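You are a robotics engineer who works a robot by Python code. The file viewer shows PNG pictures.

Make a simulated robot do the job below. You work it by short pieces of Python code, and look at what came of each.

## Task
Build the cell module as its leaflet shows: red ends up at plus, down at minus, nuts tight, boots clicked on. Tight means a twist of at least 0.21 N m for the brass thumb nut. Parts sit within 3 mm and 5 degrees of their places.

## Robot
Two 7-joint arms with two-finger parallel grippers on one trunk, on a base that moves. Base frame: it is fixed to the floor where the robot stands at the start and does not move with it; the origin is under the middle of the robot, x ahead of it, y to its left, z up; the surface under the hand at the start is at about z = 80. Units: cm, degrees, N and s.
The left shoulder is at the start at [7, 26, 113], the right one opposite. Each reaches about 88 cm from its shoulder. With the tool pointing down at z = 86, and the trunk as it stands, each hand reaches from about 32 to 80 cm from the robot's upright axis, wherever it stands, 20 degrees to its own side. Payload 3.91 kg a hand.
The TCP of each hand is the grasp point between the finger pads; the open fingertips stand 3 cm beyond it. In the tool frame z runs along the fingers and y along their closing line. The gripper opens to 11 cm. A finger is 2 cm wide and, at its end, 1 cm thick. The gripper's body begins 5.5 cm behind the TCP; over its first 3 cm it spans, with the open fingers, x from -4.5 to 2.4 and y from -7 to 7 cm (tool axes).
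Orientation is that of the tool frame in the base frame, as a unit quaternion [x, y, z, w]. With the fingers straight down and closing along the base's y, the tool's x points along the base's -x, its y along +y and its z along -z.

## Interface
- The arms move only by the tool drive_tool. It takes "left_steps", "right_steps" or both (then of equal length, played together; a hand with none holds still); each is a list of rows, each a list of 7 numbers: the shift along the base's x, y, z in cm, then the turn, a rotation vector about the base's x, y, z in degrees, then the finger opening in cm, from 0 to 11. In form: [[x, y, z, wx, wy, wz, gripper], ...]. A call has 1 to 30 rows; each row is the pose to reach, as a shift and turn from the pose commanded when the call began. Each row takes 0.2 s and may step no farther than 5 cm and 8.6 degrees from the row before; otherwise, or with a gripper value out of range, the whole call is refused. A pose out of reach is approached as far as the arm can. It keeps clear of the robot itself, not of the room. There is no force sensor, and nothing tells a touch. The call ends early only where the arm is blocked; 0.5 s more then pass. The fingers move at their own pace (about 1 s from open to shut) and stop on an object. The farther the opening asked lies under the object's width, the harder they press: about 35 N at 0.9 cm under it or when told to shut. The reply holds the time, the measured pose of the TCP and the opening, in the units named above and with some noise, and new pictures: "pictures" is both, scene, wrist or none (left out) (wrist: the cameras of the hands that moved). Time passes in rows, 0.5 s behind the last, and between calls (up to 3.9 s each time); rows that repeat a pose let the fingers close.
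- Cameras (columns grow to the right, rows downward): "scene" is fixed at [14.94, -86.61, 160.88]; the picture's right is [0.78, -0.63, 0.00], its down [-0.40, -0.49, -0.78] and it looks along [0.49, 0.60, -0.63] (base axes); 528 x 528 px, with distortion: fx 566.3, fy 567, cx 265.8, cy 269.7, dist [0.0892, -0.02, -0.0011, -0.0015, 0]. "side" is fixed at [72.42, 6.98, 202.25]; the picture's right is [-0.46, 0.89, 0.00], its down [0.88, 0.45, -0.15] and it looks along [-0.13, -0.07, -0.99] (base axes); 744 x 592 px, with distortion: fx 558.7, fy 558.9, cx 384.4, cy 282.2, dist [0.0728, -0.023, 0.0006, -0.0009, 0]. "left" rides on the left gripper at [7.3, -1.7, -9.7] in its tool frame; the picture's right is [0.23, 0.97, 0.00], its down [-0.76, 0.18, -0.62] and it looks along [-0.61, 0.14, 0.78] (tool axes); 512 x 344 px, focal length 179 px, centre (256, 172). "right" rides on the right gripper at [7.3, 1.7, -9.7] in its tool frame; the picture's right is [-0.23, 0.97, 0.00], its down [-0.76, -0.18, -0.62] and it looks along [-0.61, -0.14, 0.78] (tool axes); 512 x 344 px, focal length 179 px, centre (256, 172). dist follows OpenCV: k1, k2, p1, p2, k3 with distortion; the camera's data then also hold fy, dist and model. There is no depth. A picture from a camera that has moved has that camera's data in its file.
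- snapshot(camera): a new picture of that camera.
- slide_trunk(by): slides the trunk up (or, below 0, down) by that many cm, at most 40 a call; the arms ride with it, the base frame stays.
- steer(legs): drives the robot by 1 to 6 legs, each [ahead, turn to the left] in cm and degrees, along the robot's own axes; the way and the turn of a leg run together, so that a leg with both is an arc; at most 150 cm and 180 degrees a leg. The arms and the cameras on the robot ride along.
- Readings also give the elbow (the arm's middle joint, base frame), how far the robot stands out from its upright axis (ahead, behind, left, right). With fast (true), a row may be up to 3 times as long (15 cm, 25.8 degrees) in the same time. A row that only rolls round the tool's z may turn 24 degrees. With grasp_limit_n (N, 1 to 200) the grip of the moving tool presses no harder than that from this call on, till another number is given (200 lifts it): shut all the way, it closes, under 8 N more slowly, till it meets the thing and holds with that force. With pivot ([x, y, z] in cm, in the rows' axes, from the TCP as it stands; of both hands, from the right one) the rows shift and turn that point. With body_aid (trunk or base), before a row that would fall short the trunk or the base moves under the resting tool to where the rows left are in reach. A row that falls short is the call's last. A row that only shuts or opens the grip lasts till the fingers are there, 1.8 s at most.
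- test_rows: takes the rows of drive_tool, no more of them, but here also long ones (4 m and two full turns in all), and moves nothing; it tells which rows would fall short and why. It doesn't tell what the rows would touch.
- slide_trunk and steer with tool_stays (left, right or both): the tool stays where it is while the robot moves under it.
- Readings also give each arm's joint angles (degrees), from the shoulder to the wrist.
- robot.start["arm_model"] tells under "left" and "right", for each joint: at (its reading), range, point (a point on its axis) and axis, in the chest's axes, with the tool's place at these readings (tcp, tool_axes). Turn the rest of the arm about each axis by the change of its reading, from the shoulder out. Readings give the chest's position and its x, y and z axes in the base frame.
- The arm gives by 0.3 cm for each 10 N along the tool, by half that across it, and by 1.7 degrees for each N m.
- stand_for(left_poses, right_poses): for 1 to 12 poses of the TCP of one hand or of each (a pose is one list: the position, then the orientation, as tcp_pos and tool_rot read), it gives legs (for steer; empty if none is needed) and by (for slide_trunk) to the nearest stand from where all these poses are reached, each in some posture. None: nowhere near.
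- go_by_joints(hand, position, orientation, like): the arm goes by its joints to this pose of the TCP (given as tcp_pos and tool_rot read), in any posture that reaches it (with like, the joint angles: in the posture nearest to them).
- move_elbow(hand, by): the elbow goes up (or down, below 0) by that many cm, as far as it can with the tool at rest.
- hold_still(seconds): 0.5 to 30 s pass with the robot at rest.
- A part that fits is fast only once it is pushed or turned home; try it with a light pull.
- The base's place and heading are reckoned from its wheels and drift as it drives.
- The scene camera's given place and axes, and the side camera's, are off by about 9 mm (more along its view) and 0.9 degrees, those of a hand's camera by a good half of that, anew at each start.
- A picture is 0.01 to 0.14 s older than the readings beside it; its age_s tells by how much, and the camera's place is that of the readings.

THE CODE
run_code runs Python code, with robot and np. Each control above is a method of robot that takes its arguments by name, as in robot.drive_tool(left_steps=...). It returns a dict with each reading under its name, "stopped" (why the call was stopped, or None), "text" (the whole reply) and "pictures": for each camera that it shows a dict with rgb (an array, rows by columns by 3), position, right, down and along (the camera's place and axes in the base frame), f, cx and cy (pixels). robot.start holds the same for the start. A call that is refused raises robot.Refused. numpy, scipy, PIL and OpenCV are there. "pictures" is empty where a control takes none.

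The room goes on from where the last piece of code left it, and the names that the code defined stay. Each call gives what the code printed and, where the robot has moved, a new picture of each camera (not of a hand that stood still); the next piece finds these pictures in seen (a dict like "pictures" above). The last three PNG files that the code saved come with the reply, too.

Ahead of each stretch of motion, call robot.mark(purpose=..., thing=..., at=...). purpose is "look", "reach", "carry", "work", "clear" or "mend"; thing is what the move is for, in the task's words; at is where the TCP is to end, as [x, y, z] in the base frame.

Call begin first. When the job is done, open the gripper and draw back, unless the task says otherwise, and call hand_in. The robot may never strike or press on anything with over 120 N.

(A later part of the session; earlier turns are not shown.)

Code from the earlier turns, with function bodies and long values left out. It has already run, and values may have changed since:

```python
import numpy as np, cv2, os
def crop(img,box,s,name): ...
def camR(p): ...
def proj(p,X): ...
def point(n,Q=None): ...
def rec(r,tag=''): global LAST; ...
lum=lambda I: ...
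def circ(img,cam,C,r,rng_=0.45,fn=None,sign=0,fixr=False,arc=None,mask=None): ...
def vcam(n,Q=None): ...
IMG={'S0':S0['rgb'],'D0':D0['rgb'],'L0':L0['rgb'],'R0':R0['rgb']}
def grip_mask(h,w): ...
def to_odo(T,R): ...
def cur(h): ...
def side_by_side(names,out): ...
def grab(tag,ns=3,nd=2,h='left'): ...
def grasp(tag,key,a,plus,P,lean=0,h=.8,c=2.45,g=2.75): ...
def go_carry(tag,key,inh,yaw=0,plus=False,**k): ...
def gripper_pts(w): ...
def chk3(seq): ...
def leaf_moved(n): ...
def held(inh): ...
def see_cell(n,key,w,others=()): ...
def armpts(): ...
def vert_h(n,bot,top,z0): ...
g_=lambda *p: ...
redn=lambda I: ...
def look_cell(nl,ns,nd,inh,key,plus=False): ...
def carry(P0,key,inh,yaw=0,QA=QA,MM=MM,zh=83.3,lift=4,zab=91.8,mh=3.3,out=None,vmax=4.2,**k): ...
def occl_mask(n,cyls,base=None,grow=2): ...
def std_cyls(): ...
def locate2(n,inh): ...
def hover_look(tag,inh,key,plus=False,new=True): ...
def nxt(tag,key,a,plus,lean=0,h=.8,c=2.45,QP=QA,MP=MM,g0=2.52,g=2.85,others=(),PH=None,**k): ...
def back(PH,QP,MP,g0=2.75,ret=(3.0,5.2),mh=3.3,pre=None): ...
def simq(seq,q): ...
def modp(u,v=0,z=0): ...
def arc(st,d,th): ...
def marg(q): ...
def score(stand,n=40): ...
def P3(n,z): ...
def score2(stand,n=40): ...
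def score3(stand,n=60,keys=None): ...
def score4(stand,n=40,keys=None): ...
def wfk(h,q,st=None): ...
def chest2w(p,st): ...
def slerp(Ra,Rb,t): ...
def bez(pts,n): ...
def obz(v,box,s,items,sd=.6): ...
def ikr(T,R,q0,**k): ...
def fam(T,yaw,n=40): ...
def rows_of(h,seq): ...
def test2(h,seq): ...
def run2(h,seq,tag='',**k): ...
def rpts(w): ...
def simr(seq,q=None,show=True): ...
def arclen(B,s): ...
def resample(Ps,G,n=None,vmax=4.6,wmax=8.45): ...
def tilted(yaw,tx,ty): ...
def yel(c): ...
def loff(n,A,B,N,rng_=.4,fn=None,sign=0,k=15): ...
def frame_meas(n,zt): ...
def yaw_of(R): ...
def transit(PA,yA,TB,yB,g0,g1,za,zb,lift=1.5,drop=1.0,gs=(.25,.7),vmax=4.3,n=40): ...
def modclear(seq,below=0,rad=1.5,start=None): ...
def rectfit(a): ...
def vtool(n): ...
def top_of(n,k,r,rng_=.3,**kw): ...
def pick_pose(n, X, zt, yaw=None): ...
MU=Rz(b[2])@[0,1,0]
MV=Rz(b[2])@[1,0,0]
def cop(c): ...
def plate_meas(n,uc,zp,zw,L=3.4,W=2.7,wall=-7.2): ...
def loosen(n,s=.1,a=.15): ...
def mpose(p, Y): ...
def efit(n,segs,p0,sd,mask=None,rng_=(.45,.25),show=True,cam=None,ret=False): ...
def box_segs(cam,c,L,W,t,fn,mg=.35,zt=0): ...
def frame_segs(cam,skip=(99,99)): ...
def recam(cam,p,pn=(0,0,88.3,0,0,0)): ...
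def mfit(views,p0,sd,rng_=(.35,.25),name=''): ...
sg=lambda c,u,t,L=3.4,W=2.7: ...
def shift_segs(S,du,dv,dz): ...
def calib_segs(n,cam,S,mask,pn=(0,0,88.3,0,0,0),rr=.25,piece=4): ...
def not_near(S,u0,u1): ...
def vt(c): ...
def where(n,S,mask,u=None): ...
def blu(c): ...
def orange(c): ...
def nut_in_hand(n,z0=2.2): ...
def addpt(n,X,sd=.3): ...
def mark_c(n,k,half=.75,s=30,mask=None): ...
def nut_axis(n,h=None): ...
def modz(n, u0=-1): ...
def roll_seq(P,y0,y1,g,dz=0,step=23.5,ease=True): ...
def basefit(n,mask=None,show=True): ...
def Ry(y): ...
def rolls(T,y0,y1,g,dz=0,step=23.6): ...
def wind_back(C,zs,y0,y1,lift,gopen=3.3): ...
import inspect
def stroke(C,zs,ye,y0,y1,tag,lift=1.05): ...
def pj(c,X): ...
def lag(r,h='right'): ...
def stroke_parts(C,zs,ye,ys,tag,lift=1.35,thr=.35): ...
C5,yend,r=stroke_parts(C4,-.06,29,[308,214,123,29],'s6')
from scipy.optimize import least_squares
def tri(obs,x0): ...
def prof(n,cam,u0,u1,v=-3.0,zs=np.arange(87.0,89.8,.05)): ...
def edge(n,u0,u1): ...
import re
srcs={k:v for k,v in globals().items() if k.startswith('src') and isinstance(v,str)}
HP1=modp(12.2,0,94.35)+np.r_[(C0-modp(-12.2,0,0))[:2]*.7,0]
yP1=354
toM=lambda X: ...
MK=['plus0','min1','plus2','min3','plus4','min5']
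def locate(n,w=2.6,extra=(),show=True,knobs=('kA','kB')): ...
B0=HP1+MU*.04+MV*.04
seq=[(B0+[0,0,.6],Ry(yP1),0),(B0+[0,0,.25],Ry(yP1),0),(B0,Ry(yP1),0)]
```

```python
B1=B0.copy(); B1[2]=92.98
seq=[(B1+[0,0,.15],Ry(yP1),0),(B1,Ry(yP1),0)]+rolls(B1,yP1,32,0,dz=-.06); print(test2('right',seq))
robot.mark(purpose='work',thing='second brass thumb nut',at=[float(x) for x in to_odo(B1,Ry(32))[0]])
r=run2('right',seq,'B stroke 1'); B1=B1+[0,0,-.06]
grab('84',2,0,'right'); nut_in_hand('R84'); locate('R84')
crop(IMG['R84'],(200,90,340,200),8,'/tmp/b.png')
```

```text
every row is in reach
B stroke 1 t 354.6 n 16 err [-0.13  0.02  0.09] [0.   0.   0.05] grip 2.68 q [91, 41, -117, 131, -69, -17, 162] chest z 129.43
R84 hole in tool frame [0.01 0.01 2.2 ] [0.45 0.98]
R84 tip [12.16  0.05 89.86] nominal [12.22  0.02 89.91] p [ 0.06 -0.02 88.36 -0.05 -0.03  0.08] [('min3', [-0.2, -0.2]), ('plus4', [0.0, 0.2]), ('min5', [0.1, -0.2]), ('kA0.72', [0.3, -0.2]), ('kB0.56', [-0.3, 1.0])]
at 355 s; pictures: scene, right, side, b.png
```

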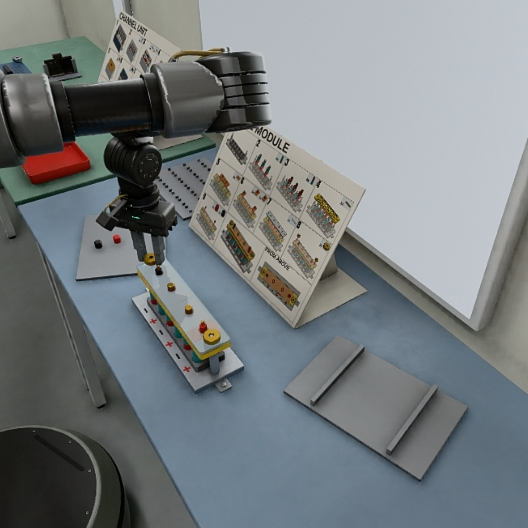

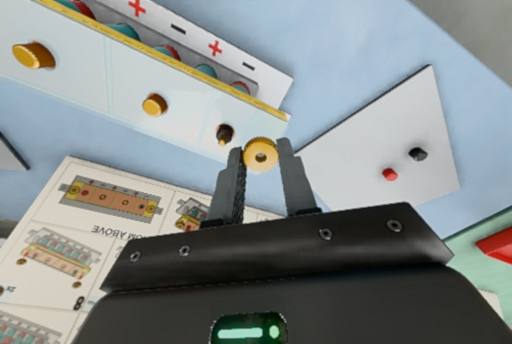

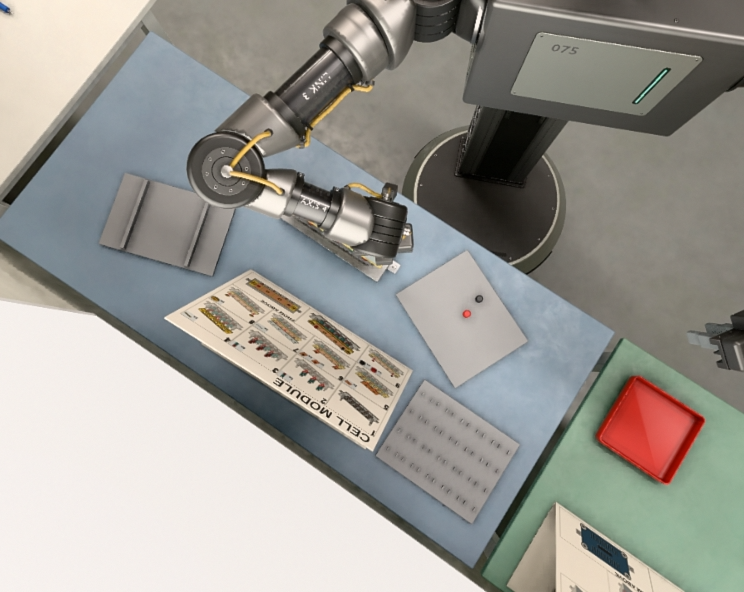

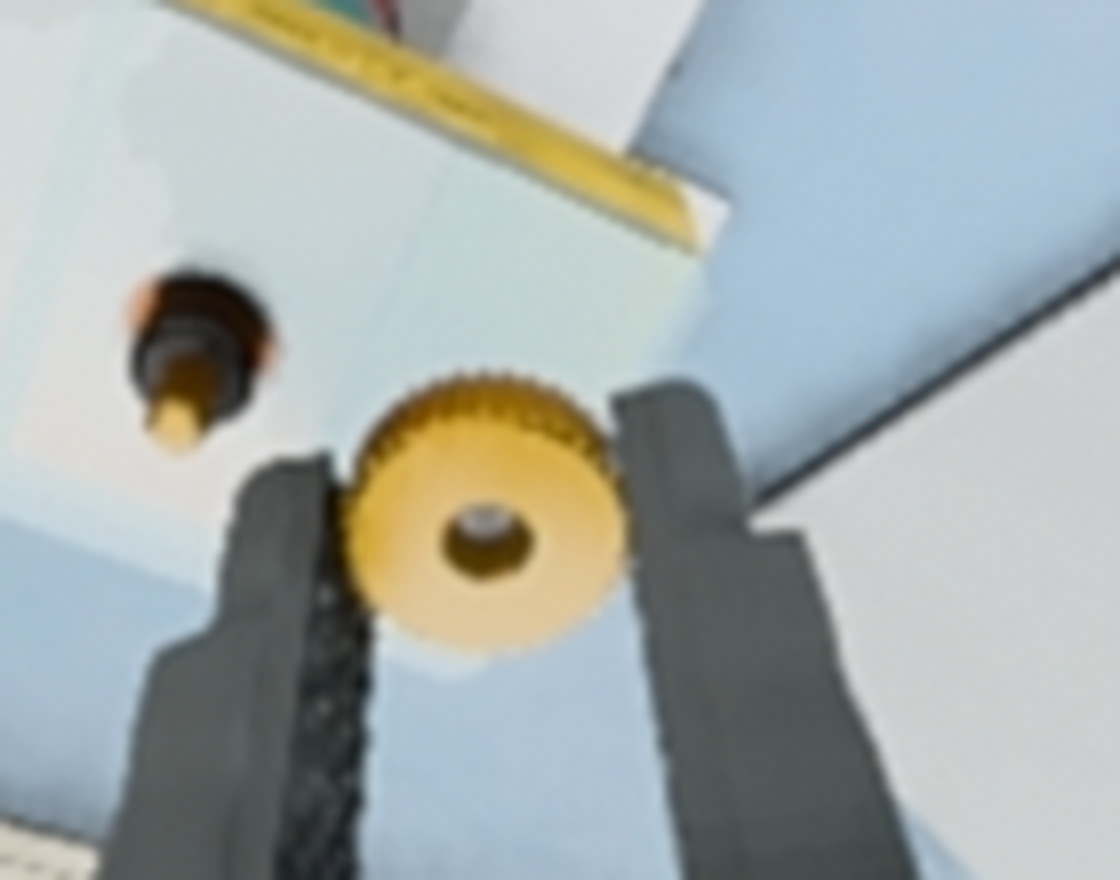

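```python
B2=stroke(B1,0,32,354,32,'B2',lift=1.25)
grab('85',0,0,'right'); nut_in_hand('R85'); locate('R85')
B3=stroke(B2,-.03,32,354,32,'B3',lift=1.25)
grab('86',2,2,'right'); nut_in_hand('R86'); locate('R86')
crop(IMG['R85'],(200,90,340,200),6,'/tmp/1.png'); crop(IMG['R86'],(200,90,340,200),6,'/tmp/2.png'); side_by_side(['/tmp/1.png','/tmp/2.png'],'/tmp/a.png')
crop(IMG['S84'],(125,235,245,385),6,'/tmp/1.png'); crop(IMG['S86'],(125,235,245,385),6,'/tmp/2.png'); side_by_side(['/tmp/1.png','/tmp/2.png'],'/tmp/b.png')
```

```text
B2 back t 359.4 n 18 err [-0.22 -0.05  0.04] [-0.11  0.12 -0.28] grip 2.72 q [92, 41, -118, 132, -68, -16, -160] chest z 129.03
B2 turn t 362.8 n 14 err [-0.14  0.01 -0.05] [-0.17  0.19 -0.28] grip 2.72 q [90, 41, -116, 131, -70, -17, 162] chest z 129.2
R85 hole in tool frame [-0.01  0.02  2.2 ] [0.46 0.73]
R85 tip [12.12 -0.02 89.85] nominal [12.25 -0.05 89.94] p [ 0.13 -0.   88.39 -0.05 -0.03  0.11] [('min3', [-0.3, -0.1]), ('plus4', [-0.1, 0.1]), ('min5', [0.2, -0.0]), ('kA0.72', [0.4, -0.3]), ('kB0.54', [-0.3, 1.0])]
B3 back t 368.0 n 18 err [-0.12  0.02 -0.03] [-0.11  0.12 -0.16] grip 2.71 q [90, 41, -116, 131, -69, -17, -160] chest z 129.49
B3 turn t 371.3 n 14 err [-0.16 -0.01 -0.13] [-0.14  0.08 -0.53] grip 2.69 q [88, 42, -114, 131, -72, -17, 162] chest z 129.23
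R86 hole in tool frame [0.04 0.03 2.2 ] [0.47 0.69]
R86 tip [12.12  0.01 89.73] nominal [12.2  -0.12 89.78] p [ 0.08 -0.12 88.35 -0.04 -0.04  0.07] [('min3', [-0.1, -0.1]), ('plus4', [0.0, 0.1]), ('min5', [0.0, -0.2]), ('kA0.72', [0.2, -0.2]), ('kB0.55', [-0.3, 1.1])]
at 371 s; pictures: scene, side, a.png, b.png
```

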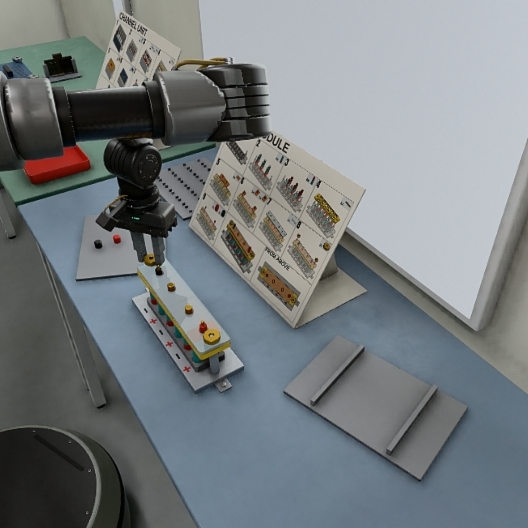

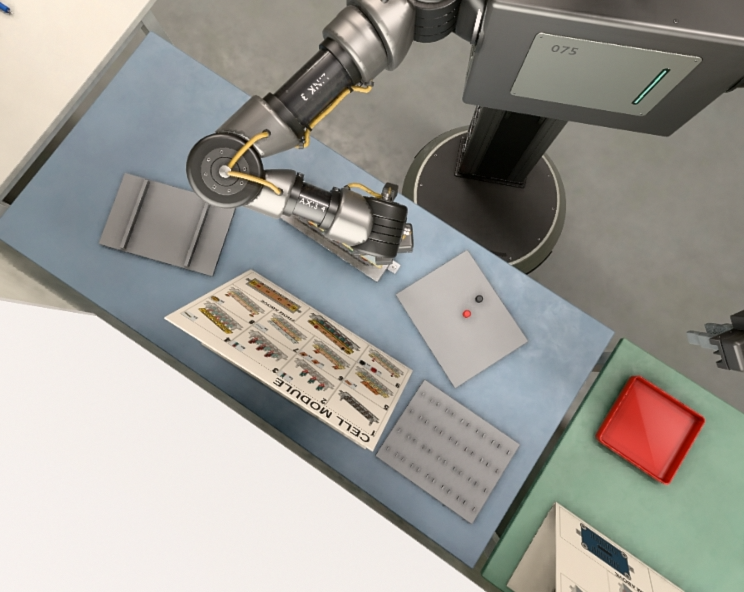

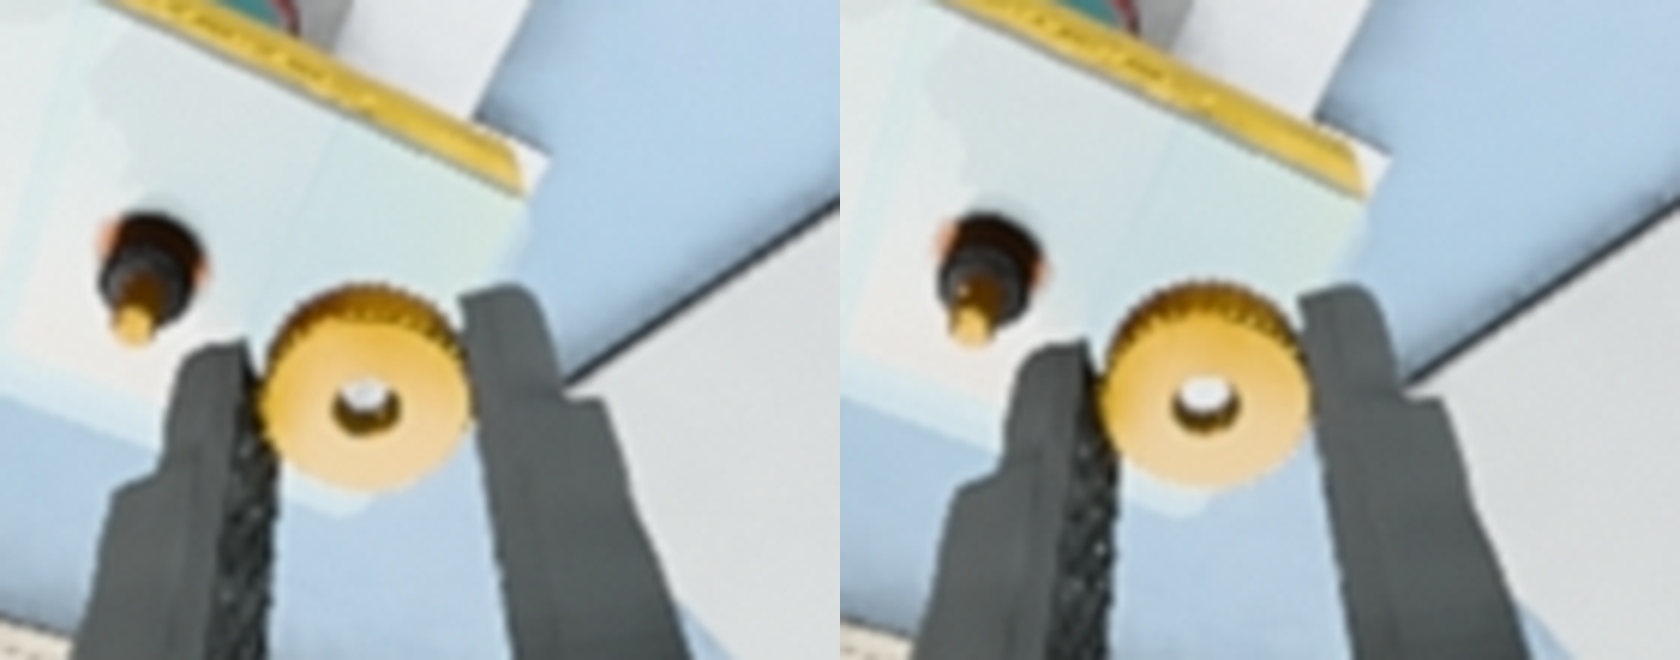

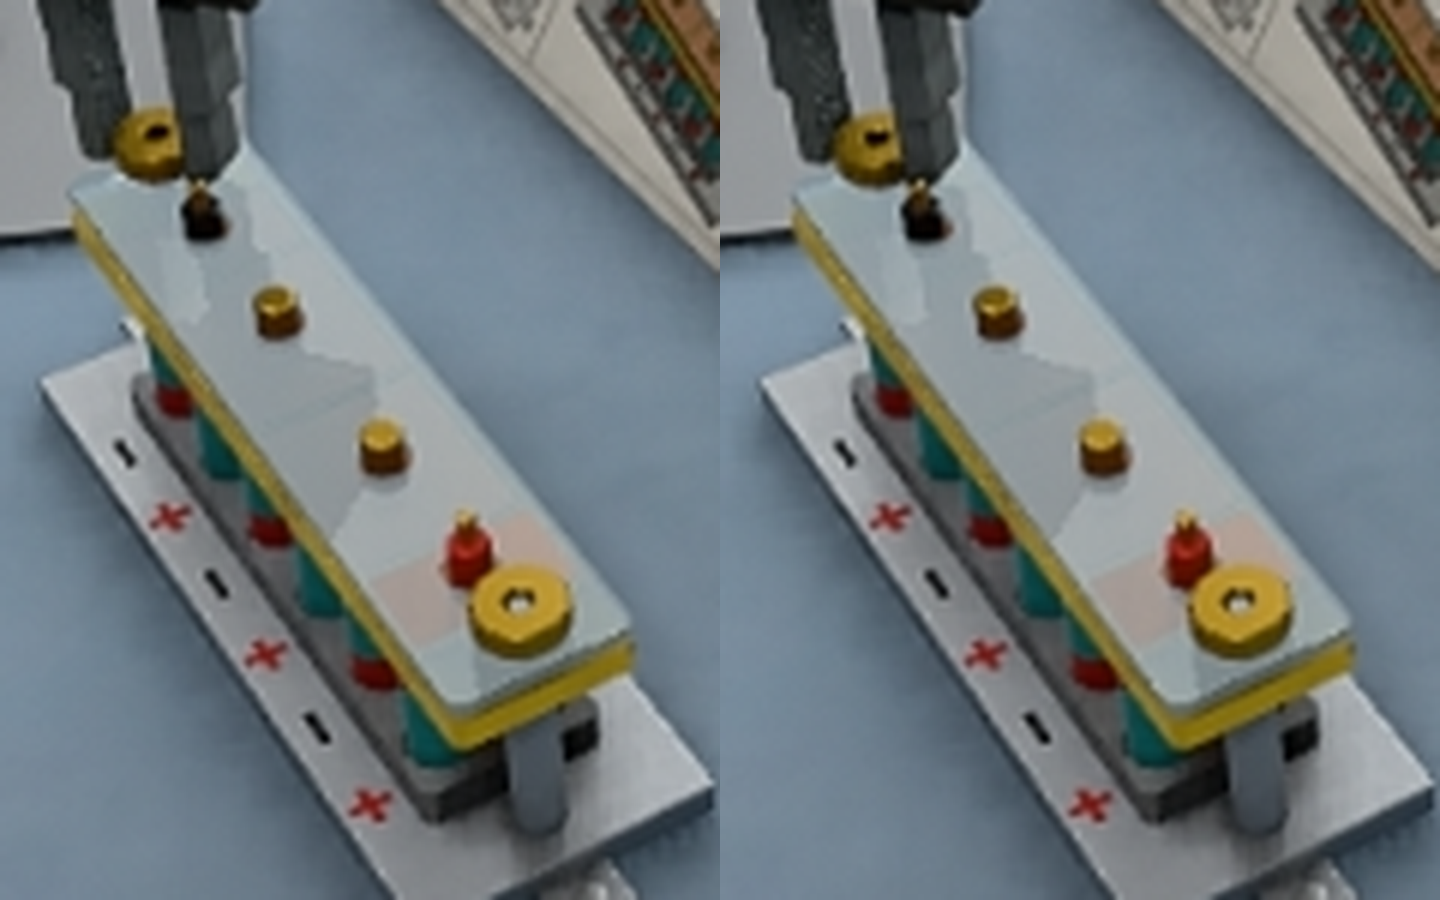

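```python
import io,contextlib
def yawloc(n):
    with contextlib.redirect_stdout(io.StringIO()): c=locate(n,knobs=())
    t=vcam('Rt'); R=camR(c).T@camR(t); return round(float(yaw_of(R)),2), round(float(yaw_of(vtool(n)[1])),2)
for n in ['R76','R77','R84','R85','R86']: print(n,yawloc(n))
B4=stroke(B3,.04,32,354,32,'B4',lift=1.3)
grab('87',2,2,'right'); nut_in_hand('R87'); locate('R87'); print(yawloc('R87'),LAST['right_joint angles'])
crop(IMG['R86'],(200,90,340,200),6,'/tmp/1.png'); crop(IMG['R87'],(200,90,340,200),6,'/tmp/2.png'); side_by_side(['/tmp/1.png','/tmp/2.png'],'/tmp/a.png')
crop(IMG['S86'],(125,235,245,385),6,'/tmp/1.png'); crop(IMG['S87'],(125,235,245,385),6,'/tmp/2.png'); side_by_side(['/tmp/1.png','/tmp/2.png'],'/tmp/b.png')
```

```text
R76 (28.97, 28.92)
R77 (28.63, 28.66)
R84 (32.04, 32.05)
R85 (31.69, 31.7)
R86 (31.65, 31.64)
B4 back t 376.8 n 18 err [-0.14  0.05  0.03] [-0.01 -0.11  0.07] grip 2.63 q [88, 42, -114, 131, -72, -17, -160] chest z 129.22
B4 turn t 380.1 n 14 err [-0.12 -0.04  0.  ] [-0.2   0.3  -0.17] grip 2.62 q [88, 42, -113, 131, -72, -16, 162] chest z 129.36
R87 hole in tool frame [0.14 0.06 2.2 ] [0.47 0.73]
R87 tip [12.14 -0.05 89.93] nominal [12.21 -0.04 89.93] p [ 0.07 -0.01 88.29 -0.06  0.06 -0.12] [('min3', [0.1, -0.2]), ('plus4', [0.0, 0.1]), ('min5', [-0.3, -0.3]), ('kB0.55', [0.0, 0.3])]
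(31.87, 31.83) [88.3, 41.8, -113.3, 131.0, -72.0, -16.4, 162.1]
at 380 s; pictures: scene, side, a.png, b.png
```

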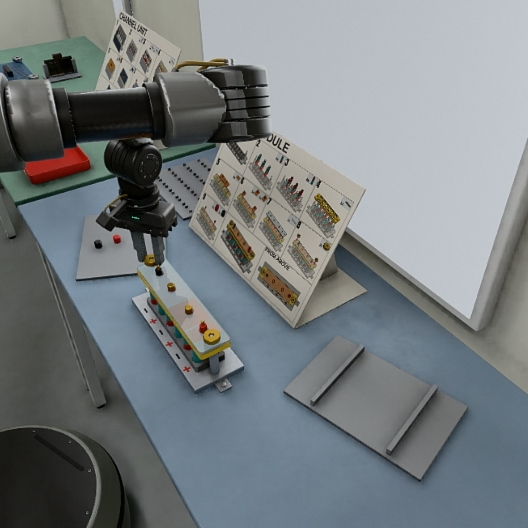

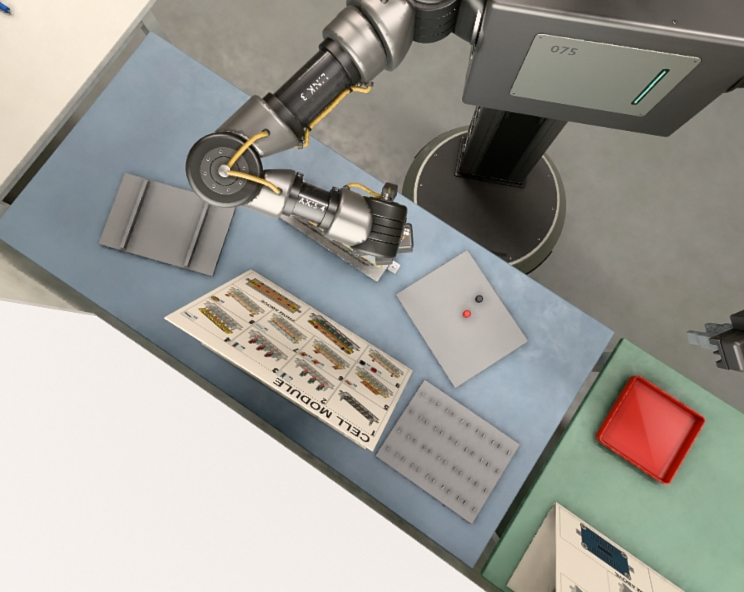

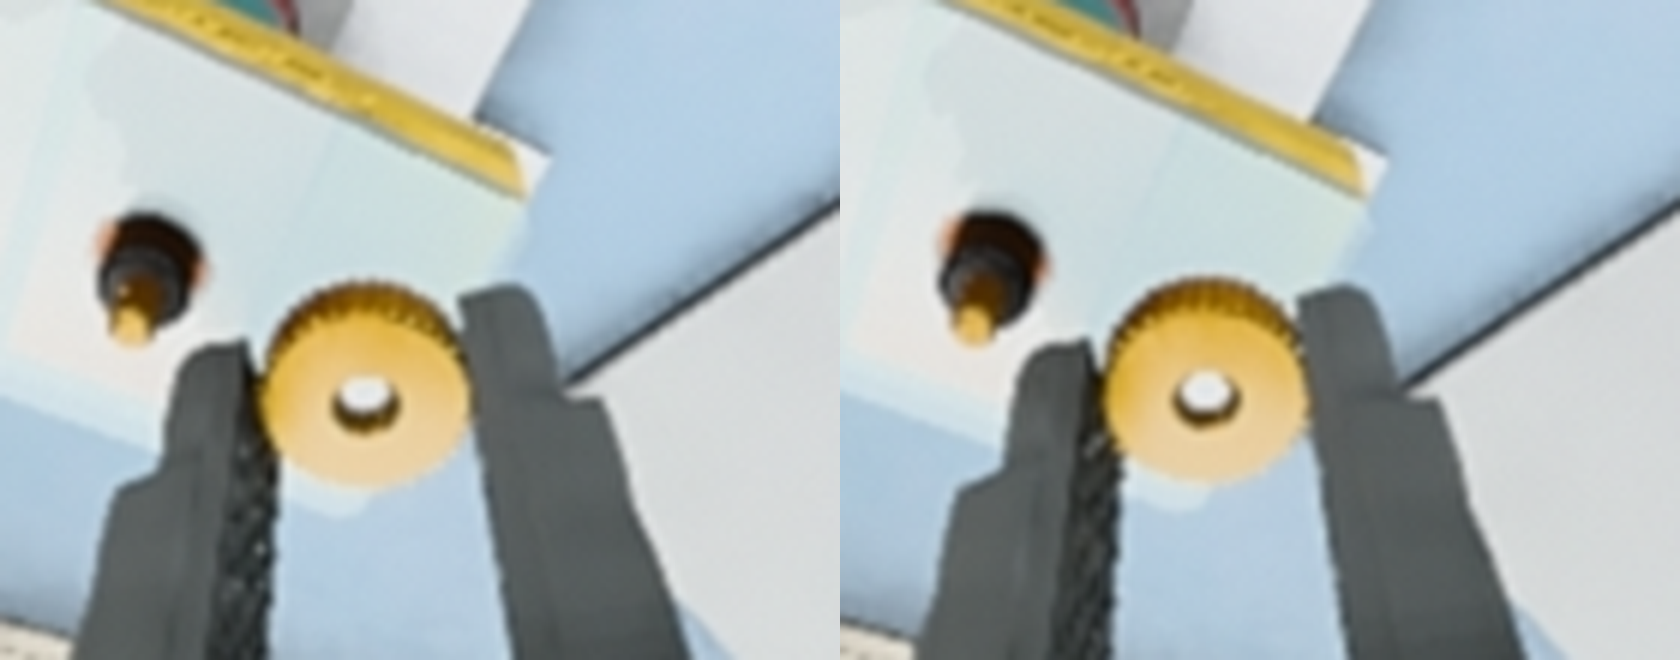

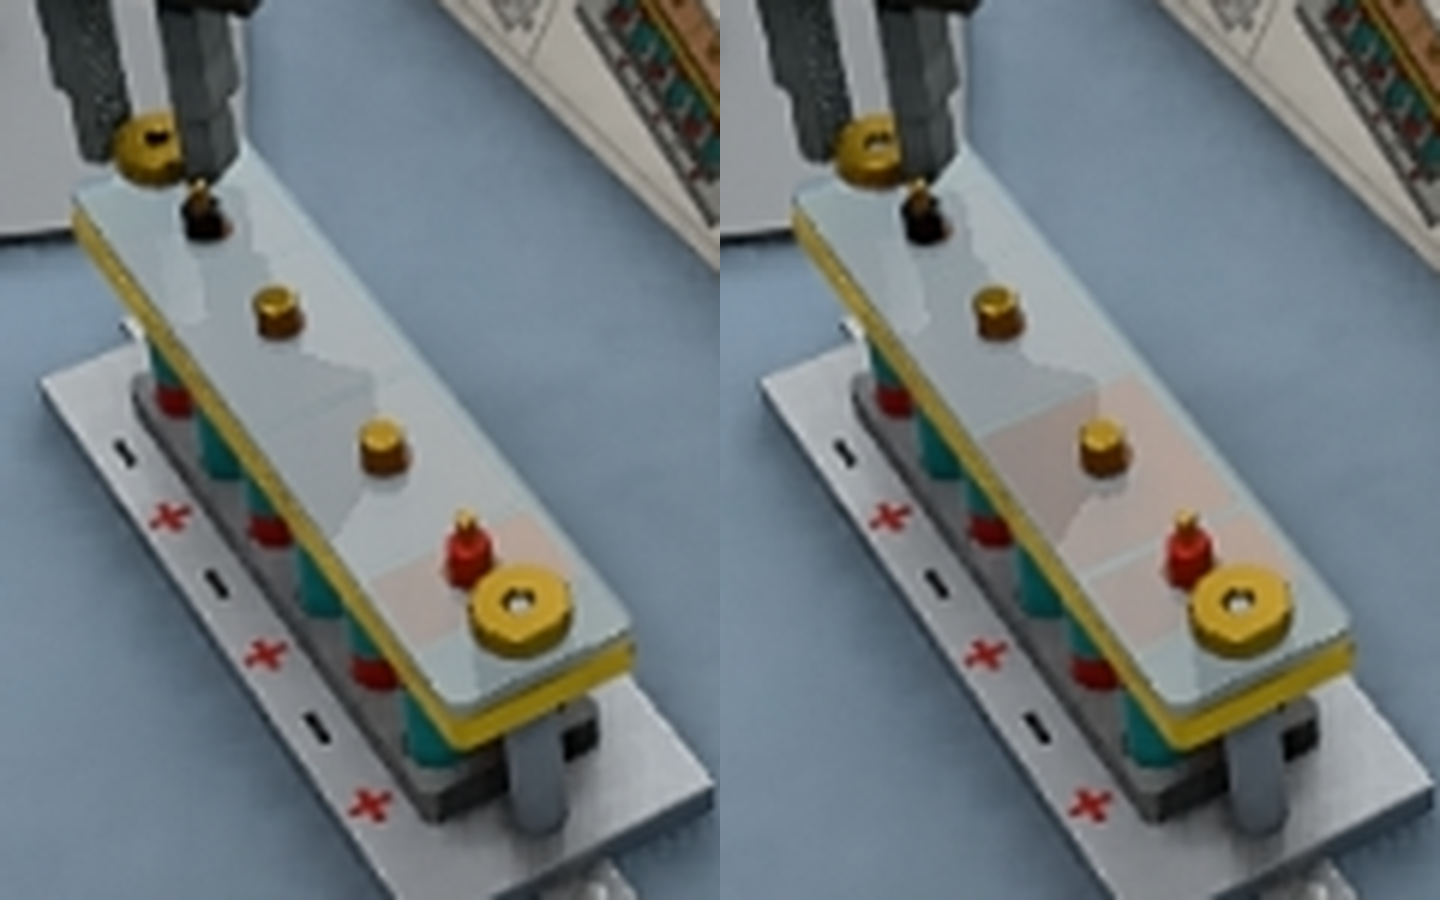

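```python
B5,yend,r=stroke_parts(B4,-.25,32,[319,225,131,32],'B5',lift=1.3,thr=.45)
grab('88',2,2,'right'); nut_in_hand('R88'); print(yend,LAST['right_joint angles'])
crop(IMG['R87'],(200,90,340,200),6,'/tmp/1.png'); crop(IMG['R88'],(200,90,340,200),6,'/tmp/2.png'); side_by_side(['/tmp/1.png','/tmp/2.png'],'/tmp/a.png')
crop(IMG['S87'],(125,235,245,385),6,'/tmp/1.png'); crop(IMG['S88'],(125,235,245,385),6,'/tmp/2.png'); side_by_side(['/tmp/1.png','/tmp/2.png'],'/tmp/b.png')
```

```text
B5 back t 384.8 n 17 err [-0.13  0.    0.2 ] [-0.11  0.04 -0.18] grip 2.63 q [90, 41, -117, 131, -70, -16, -125] chest z 129.18
B5 to 225 t 386.1 n 4 err [-0.15  0.05  0.08] [-0.13  0.32 -0.19] grip 2.54 q [89, 41, -116, 130, -70, -17, -31] chest z 129.62
B5 to 131 t 387.3 n 4 err [-0.15  0.04  0.05] [ 0.1   0.21 -0.04] grip 2.53 q [90, 42, -115, 131, -70, -16, 63] chest z 128.9
B5 to 32 t 388.8 n 5 err [-0.11  0.13  0.25] [-0.08 -0.14  0.08] grip 2.67 q [90, 42, -114, 132, -72, -16, 163] chest z 128.6
R88 hole in tool frame [0.28 0.05 2.2 ] [0.47 0.79]
32 [89.6, 41.7, -113.7, 131.8, -72.0, -16.0, 162.6]
at 389 s; pictures: scene, side, a.png, b.png
```

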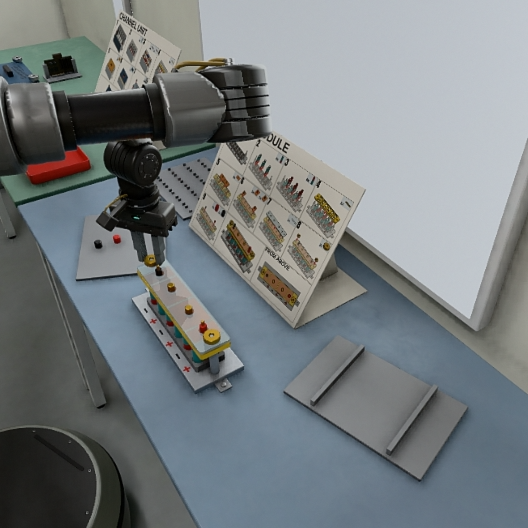

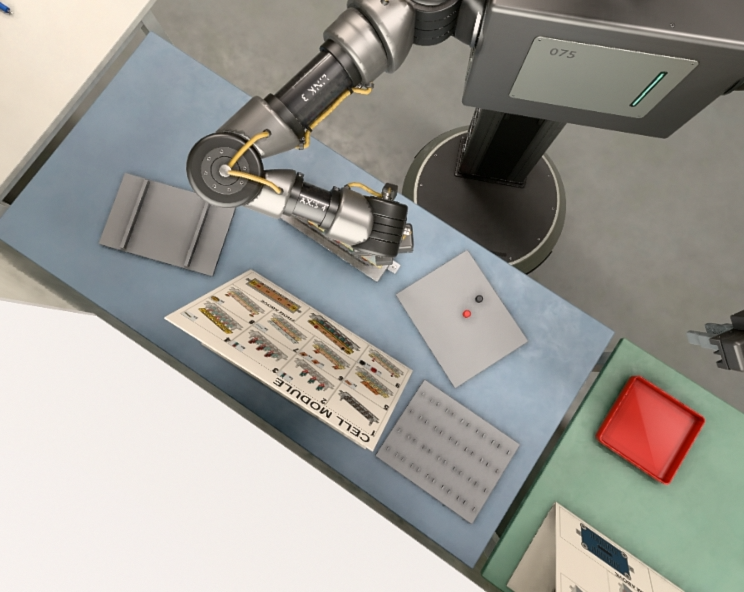

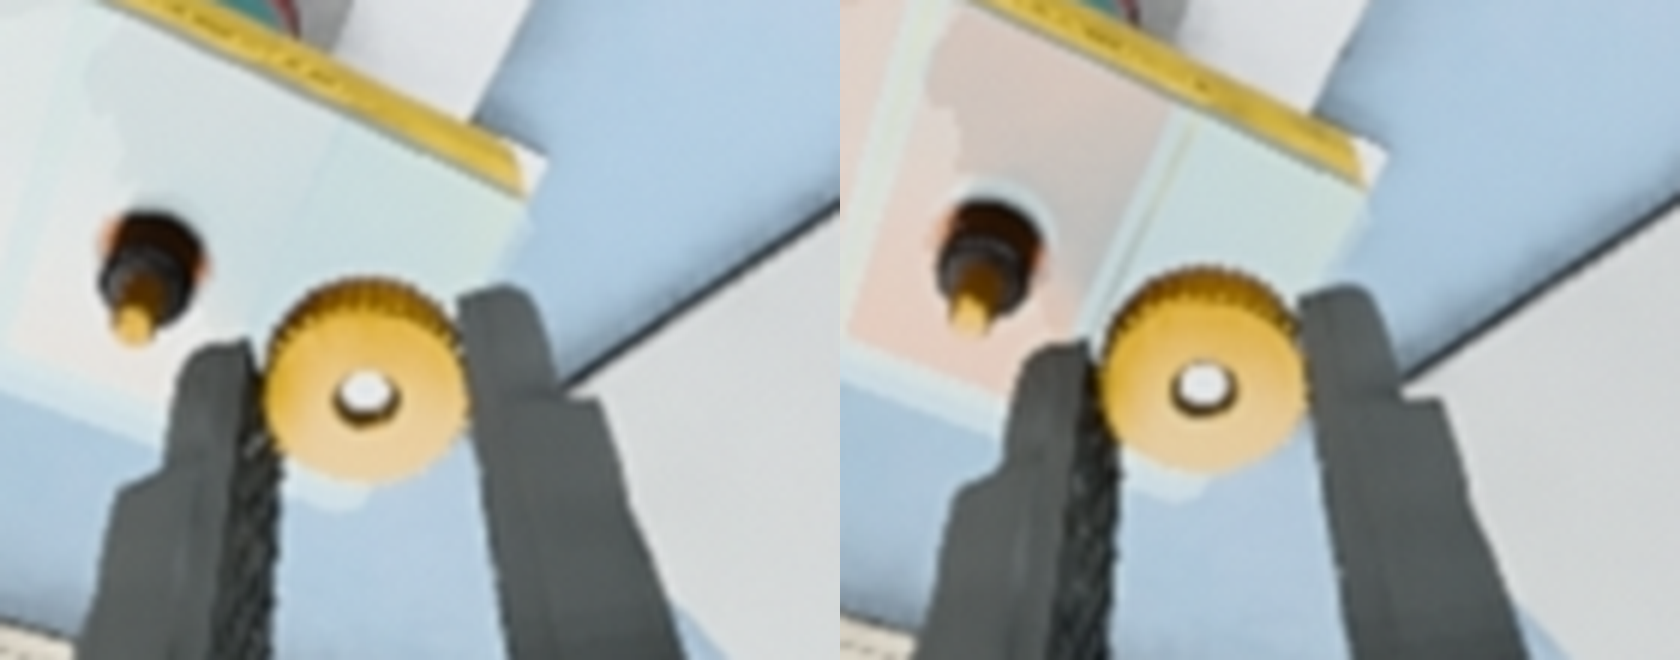

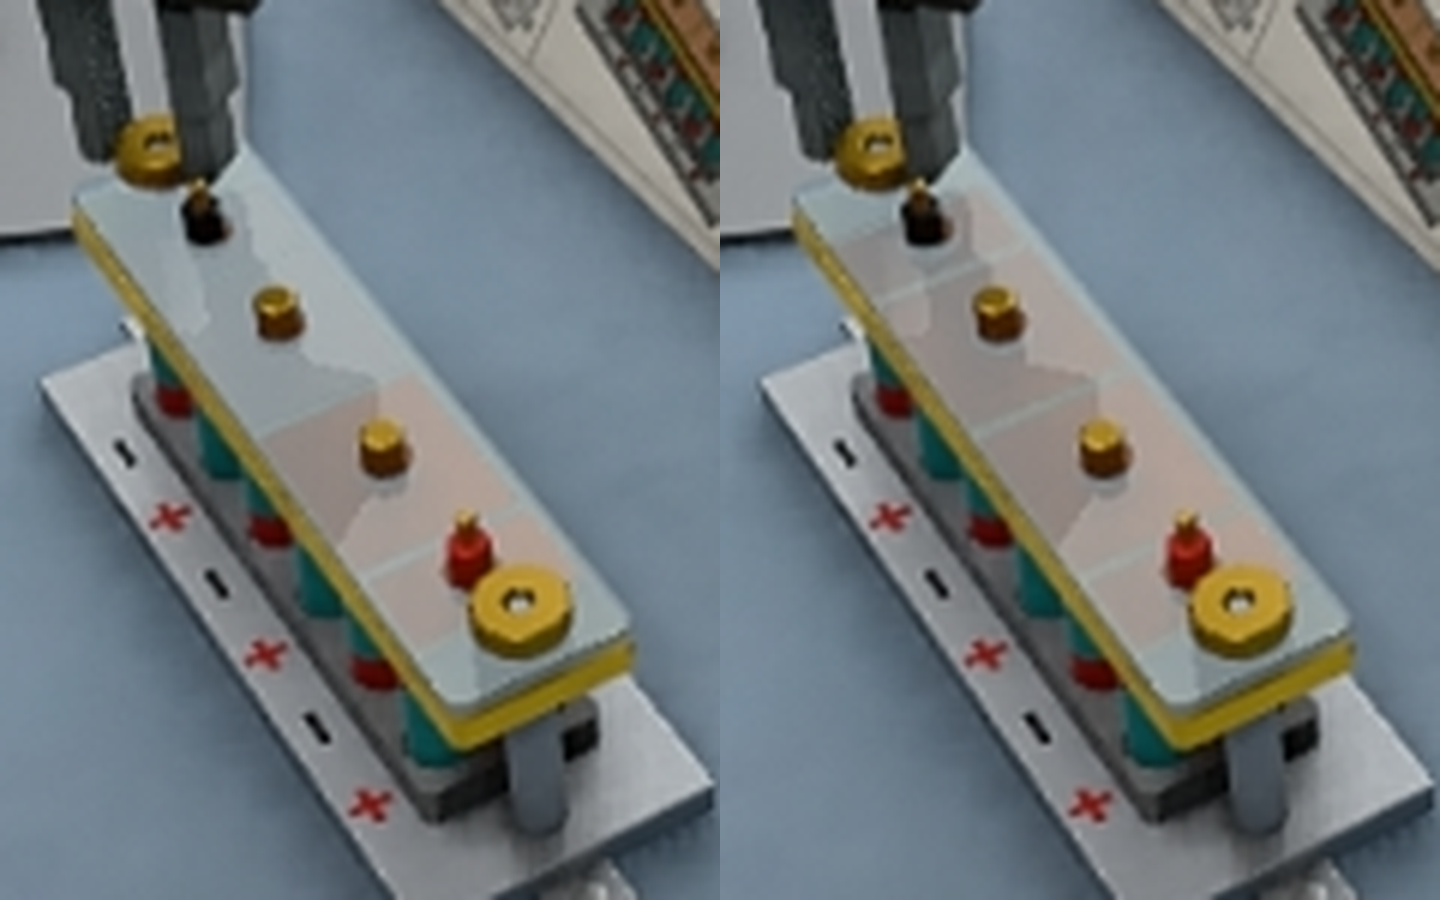

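```python
B6=B5+[0,0,-.25]
seq=[(B5,Ry(32),3.25)]+rolls(B5,32,100,3.25,dz=-.25)+[(B6,Ry(100),3.25),(B6,Ry(100),0)]
print(test2('right',seq))
r=run2('right',seq,'B6 regrip')
grab('89',0,0,'right'); nut_in_hand('R89'); print(LAST['right_joint angles'])
r=run2('right',[(B6,Ry(96),0),(B6,Ry(92),0),(B6,Ry(88),0)],'B6 twist 12')
grab('90',0,0,'right'); nut_in_hand('R90'); print(LAST['right_joint angles'])
crop(IMG['R89'],(225,120,300,190),11,'/tmp/1.png'); crop(IMG['R90'],(225,120,300,190),11,'/tmp/2.png'); side_by_side(['/tmp/1.png','/tmp/2.png'],'/tmp/a.png')
```

```text
every row is in reach
B6 regrip t 391.1 n 6 err [-0.21  0.07  0.15] [ 0.15  0.18 -0.04] grip 2.67 q [90, 42, -114, 131, -71, -16, 94] chest z 128.69
R89 hole in tool frame [0.12 0.01 2.2 ] [0.47 0.94]
[89.5, 41.8, -114.4, 131.3, -71.0, -16.3, 94.0]
B6 twist 12 t 392.6 n 3 err [-0.19  0.14  0.22] [0.09 0.24 0.2 ] grip 2.54 q [89, 42, -114, 131, -71, -16, 106] chest z 128.69
R90 hole in tool frame [0.07 0.01 2.2 ] [0.47 0.83]
[89.2, 42.0, -114.0, 131.3, -71.3, -16.2, 105.6]
at 393 s; pictures: scene, right, side, a.png
```

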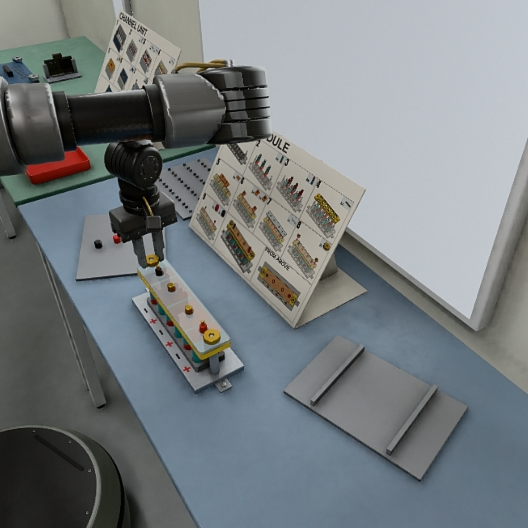

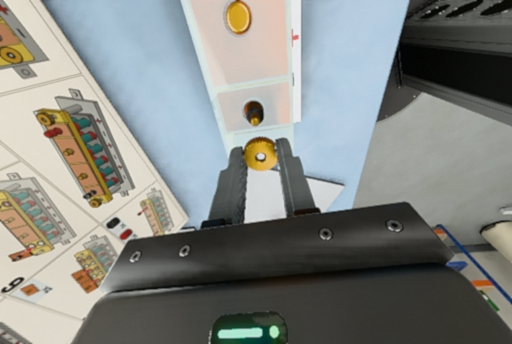

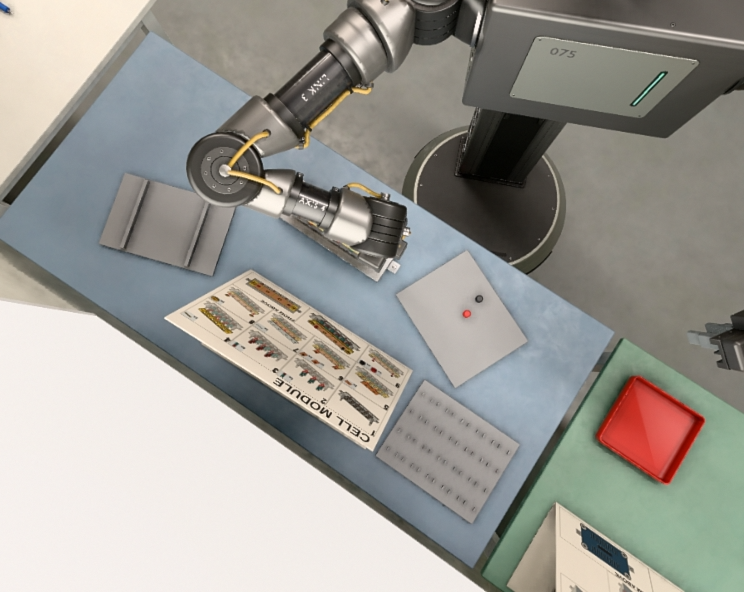

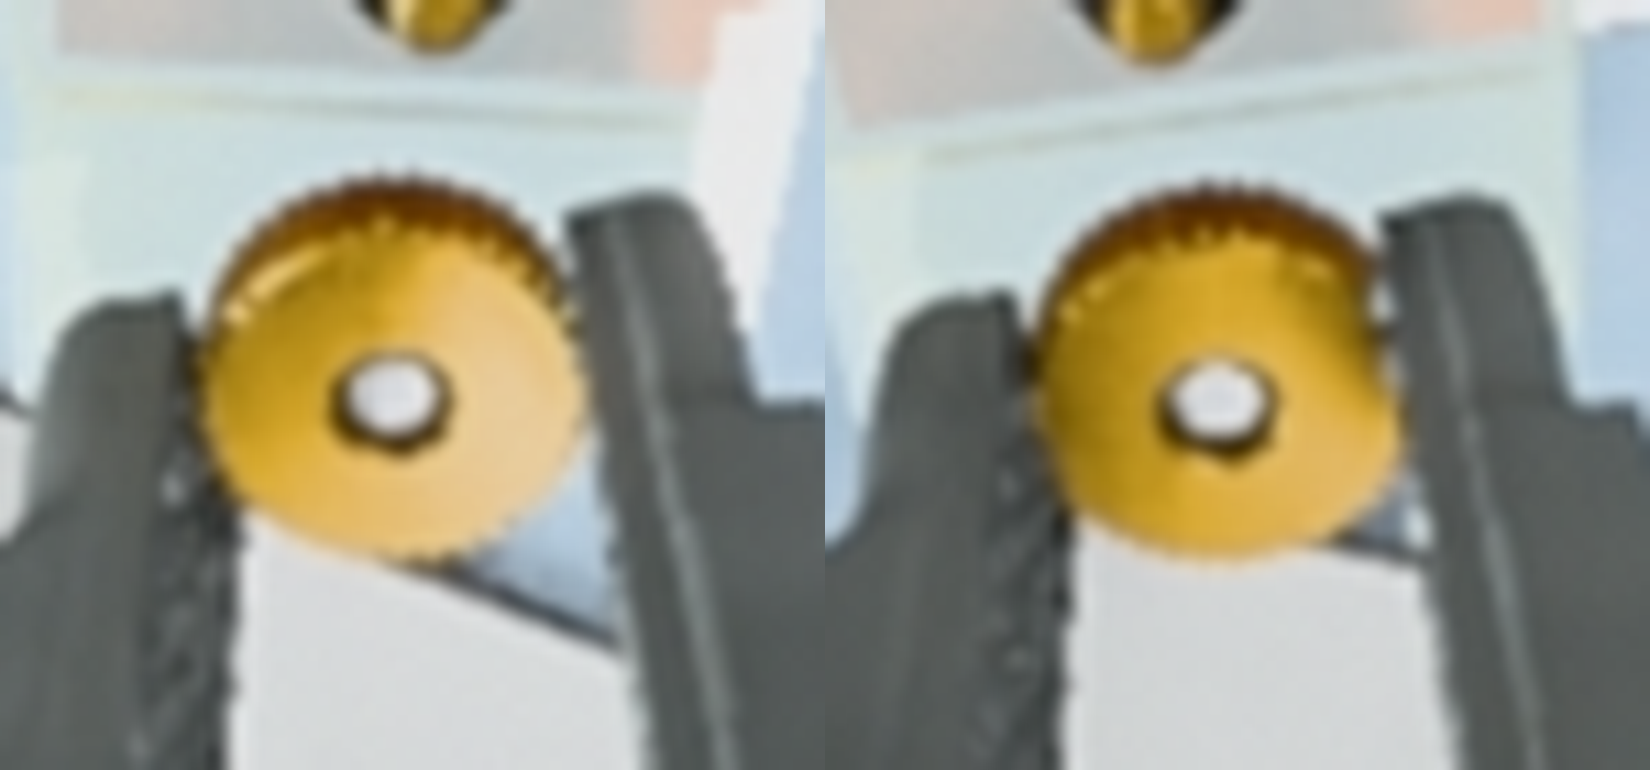

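```python
r=run2('right',[(B6,Ry(85),0),(B6,Ry(82),0),(B6,Ry(80),0)],'B6 twist 20')
grab('91',0,0,'right'); nut_in_hand('R91'); print(LAST['right_joint angles'])
print([round(float(yaw_of(vtool(n)[1])),2) for n in ['R89','R90','R91']])
print(r['text'][:1500])
```

```text
B6 twist 20 t 393.5 n 3 err [-0.19  0.16  0.21] [0.18 0.15 0.65] grip 2.63 q [90, 42, -115, 132, -71, -16, 114] chest z 128.6
R91 hole in tool frame [0.08 0.02 2.2 ] [0.47 0.83]
[90.0, 41.7, -115.0, 131.5, -70.6, -16.2, 113.5]
[100.15, 88.31, 80.71]
time_s: 393.5
left_tcp_pos: [43.65, 50.15, 111.97]
left_tool_rot: [0.903, 0.407, -0.078, 0.117]
left_grip_width: 2.56
left_joint angles: [124.0, 46.5, -123.0, 116.8, -61.6, 29.2, 12.3]
left_elbow: [23.26, 68.97, 142.83]
right_tcp_pos: [52.08, -4.65, 92.64]
right_tool_rot: [-0.646, 0.763, 0.002, 0.0]
right_grip_width: 2.63
right_joint angles: [90.0, 41.7, -115.0, 131.5, -70.6, -16.2, 113.5]
right_elbow: [58.84, -25.68, 126.99]
right joints allow a turn about the tool's z of: [50.0, -280.0]
trunk travel left (down, up): [-79.8, 14.2]
robot x, y, heading: [8.87, 10.43, 16.9]
stands out: [54.0, 28.4, 59.5, 56.7]
chest position: [8.85, 10.35, 128.6]
chest axes: [[0.9563, 0.2925, -0.0001], [-0.2925, 0.9563, 0.0], [0.0001, 0.0, 1.0]]
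at 394 s; pictures: scene, right, side
```

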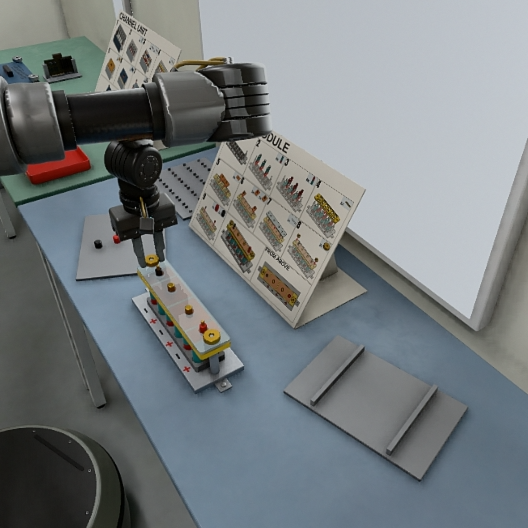

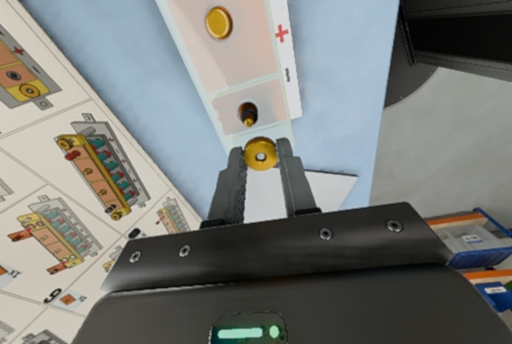

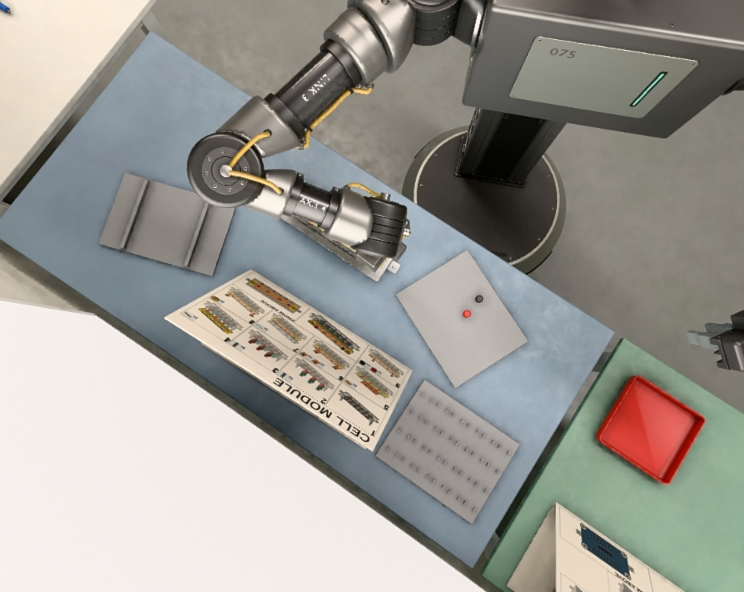

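```python
P0_=cur('right'); A6=np.r_[C5[:2],B6[2]]; yA6=130
opn=[(P0_[0],Ry(81),3.4)]
sq=transit((P0_[0],Ry(81)),81,A6,yA6,3.4,3.6,96.3,96.3,lift=1.8,drop=1.6)
seq=opn+sq; modclear(seq); Q=simr(seq); print(test2('right',seq))
for T,R,g in seq: print(np.round(toM(T),1),round(yaw_of(R)%360),round(g,1))
```

```text
clear [0.  0.  1.  2.4 4.5 4.7 4.6 3.7 2.1 0.5 0. ]
q end [  96.   88. -121.  129.  -70.  -15.   15.] min [  90.   42. -121.  129.  -76.  -16.   15.] max [  99.   89. -114.  139.  -70.  -12.  114.] err 0.00 hand-leaf 17.0 arm-leaf 27.7 wb 34.6
every row is in reach
[12.2  0.1 92.4] 81 3.4
[12.2  0.1 93.9] 81 3.4
[10.6  0.1 95.5] 83 3.4
[ 7.3  0.1 95.9] 91 3.4
[ 3.5  0.1 96.1] 99 3.4
[-0.2  0.1 96.2] 107 3.5
[-3.9  0.1 96.1] 115 3.6
[-7.7  0.1 95.9] 123 3.6
[-10.8   0.1  95.3] 130 3.6
[-12.3   0.1  93.7] 130 3.6
[-12.3   0.1  92.4] 130 3.6
at 394 s; pictures: scene, side
```

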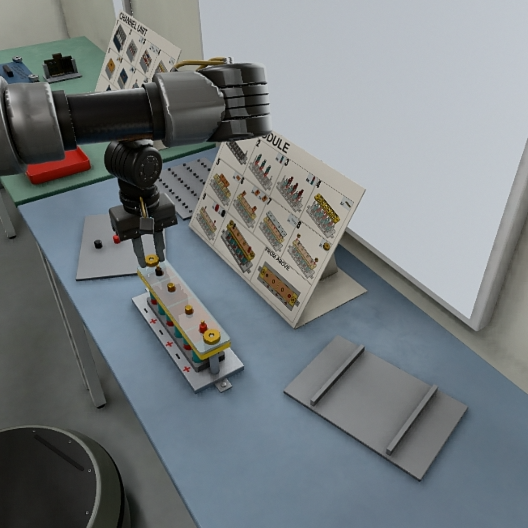

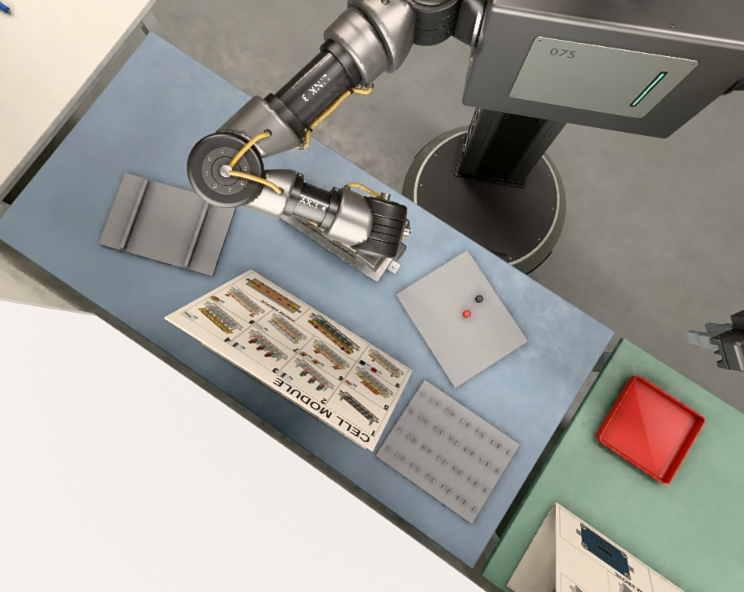

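```python
sq=transit((P0_[0],Ry(81)),81,A6+[0,0,1.2],yA6,3.4,3.6,96.3,96.8,lift=1.8,drop=1.0)+[(A6+[0,0,.5],Ry(yA6),3.6),(A6,Ry(yA6),3.6)]
seq=opn+sq; print(test2('right',seq))
print([np.round(toM(T),1).tolist() for T,R,g in seq[-5:]])
robot.mark(purpose='reach',thing='first brass thumb nut',at=[float(x) for x in to_odo(A6,Ry(yA6))[0]])
r=run2('right',seq,'to nut A again')
grab('92',2,2,'right'); nut_in_hand('R92'); print(LAST['right_joint angles'])
crop(IMG['R92'],(190,90,340,200),8,'/tmp/a.png')
crop(IMG['S92'],(125,235,245,385),6,'/tmp/1.png'); crop(IMG['D92'],(280,150,410,300),6,'/tmp/2.png'); side_by_side(['/tmp/1.png','/tmp/2.png'],'/tmp/b.png')
```

```text
every row is in reach
[[-10.3, 0.1, 96.0], [-12.2, 0.1, 94.9], [-12.3, 0.1, 93.6], [-12.3, 0.1, 92.9], [-12.3, 0.1, 92.4]]
to nut A again t 396.5 n 13 err [-0.1   0.07 -0.08] [ 0.21 -0.1  -0.01] grip 3.53 q [96, 88, -122, 128, -69, -16, 14] chest z 129.04
R92 hole in tool frame [-0.11  0.01  2.2 ] [0.48 0.85]
[95.8, 88.4, -121.8, 128.4, -68.9, -15.5, 14.2]
at 396 s; pictures: scene, right, side, a.png, b.png
```

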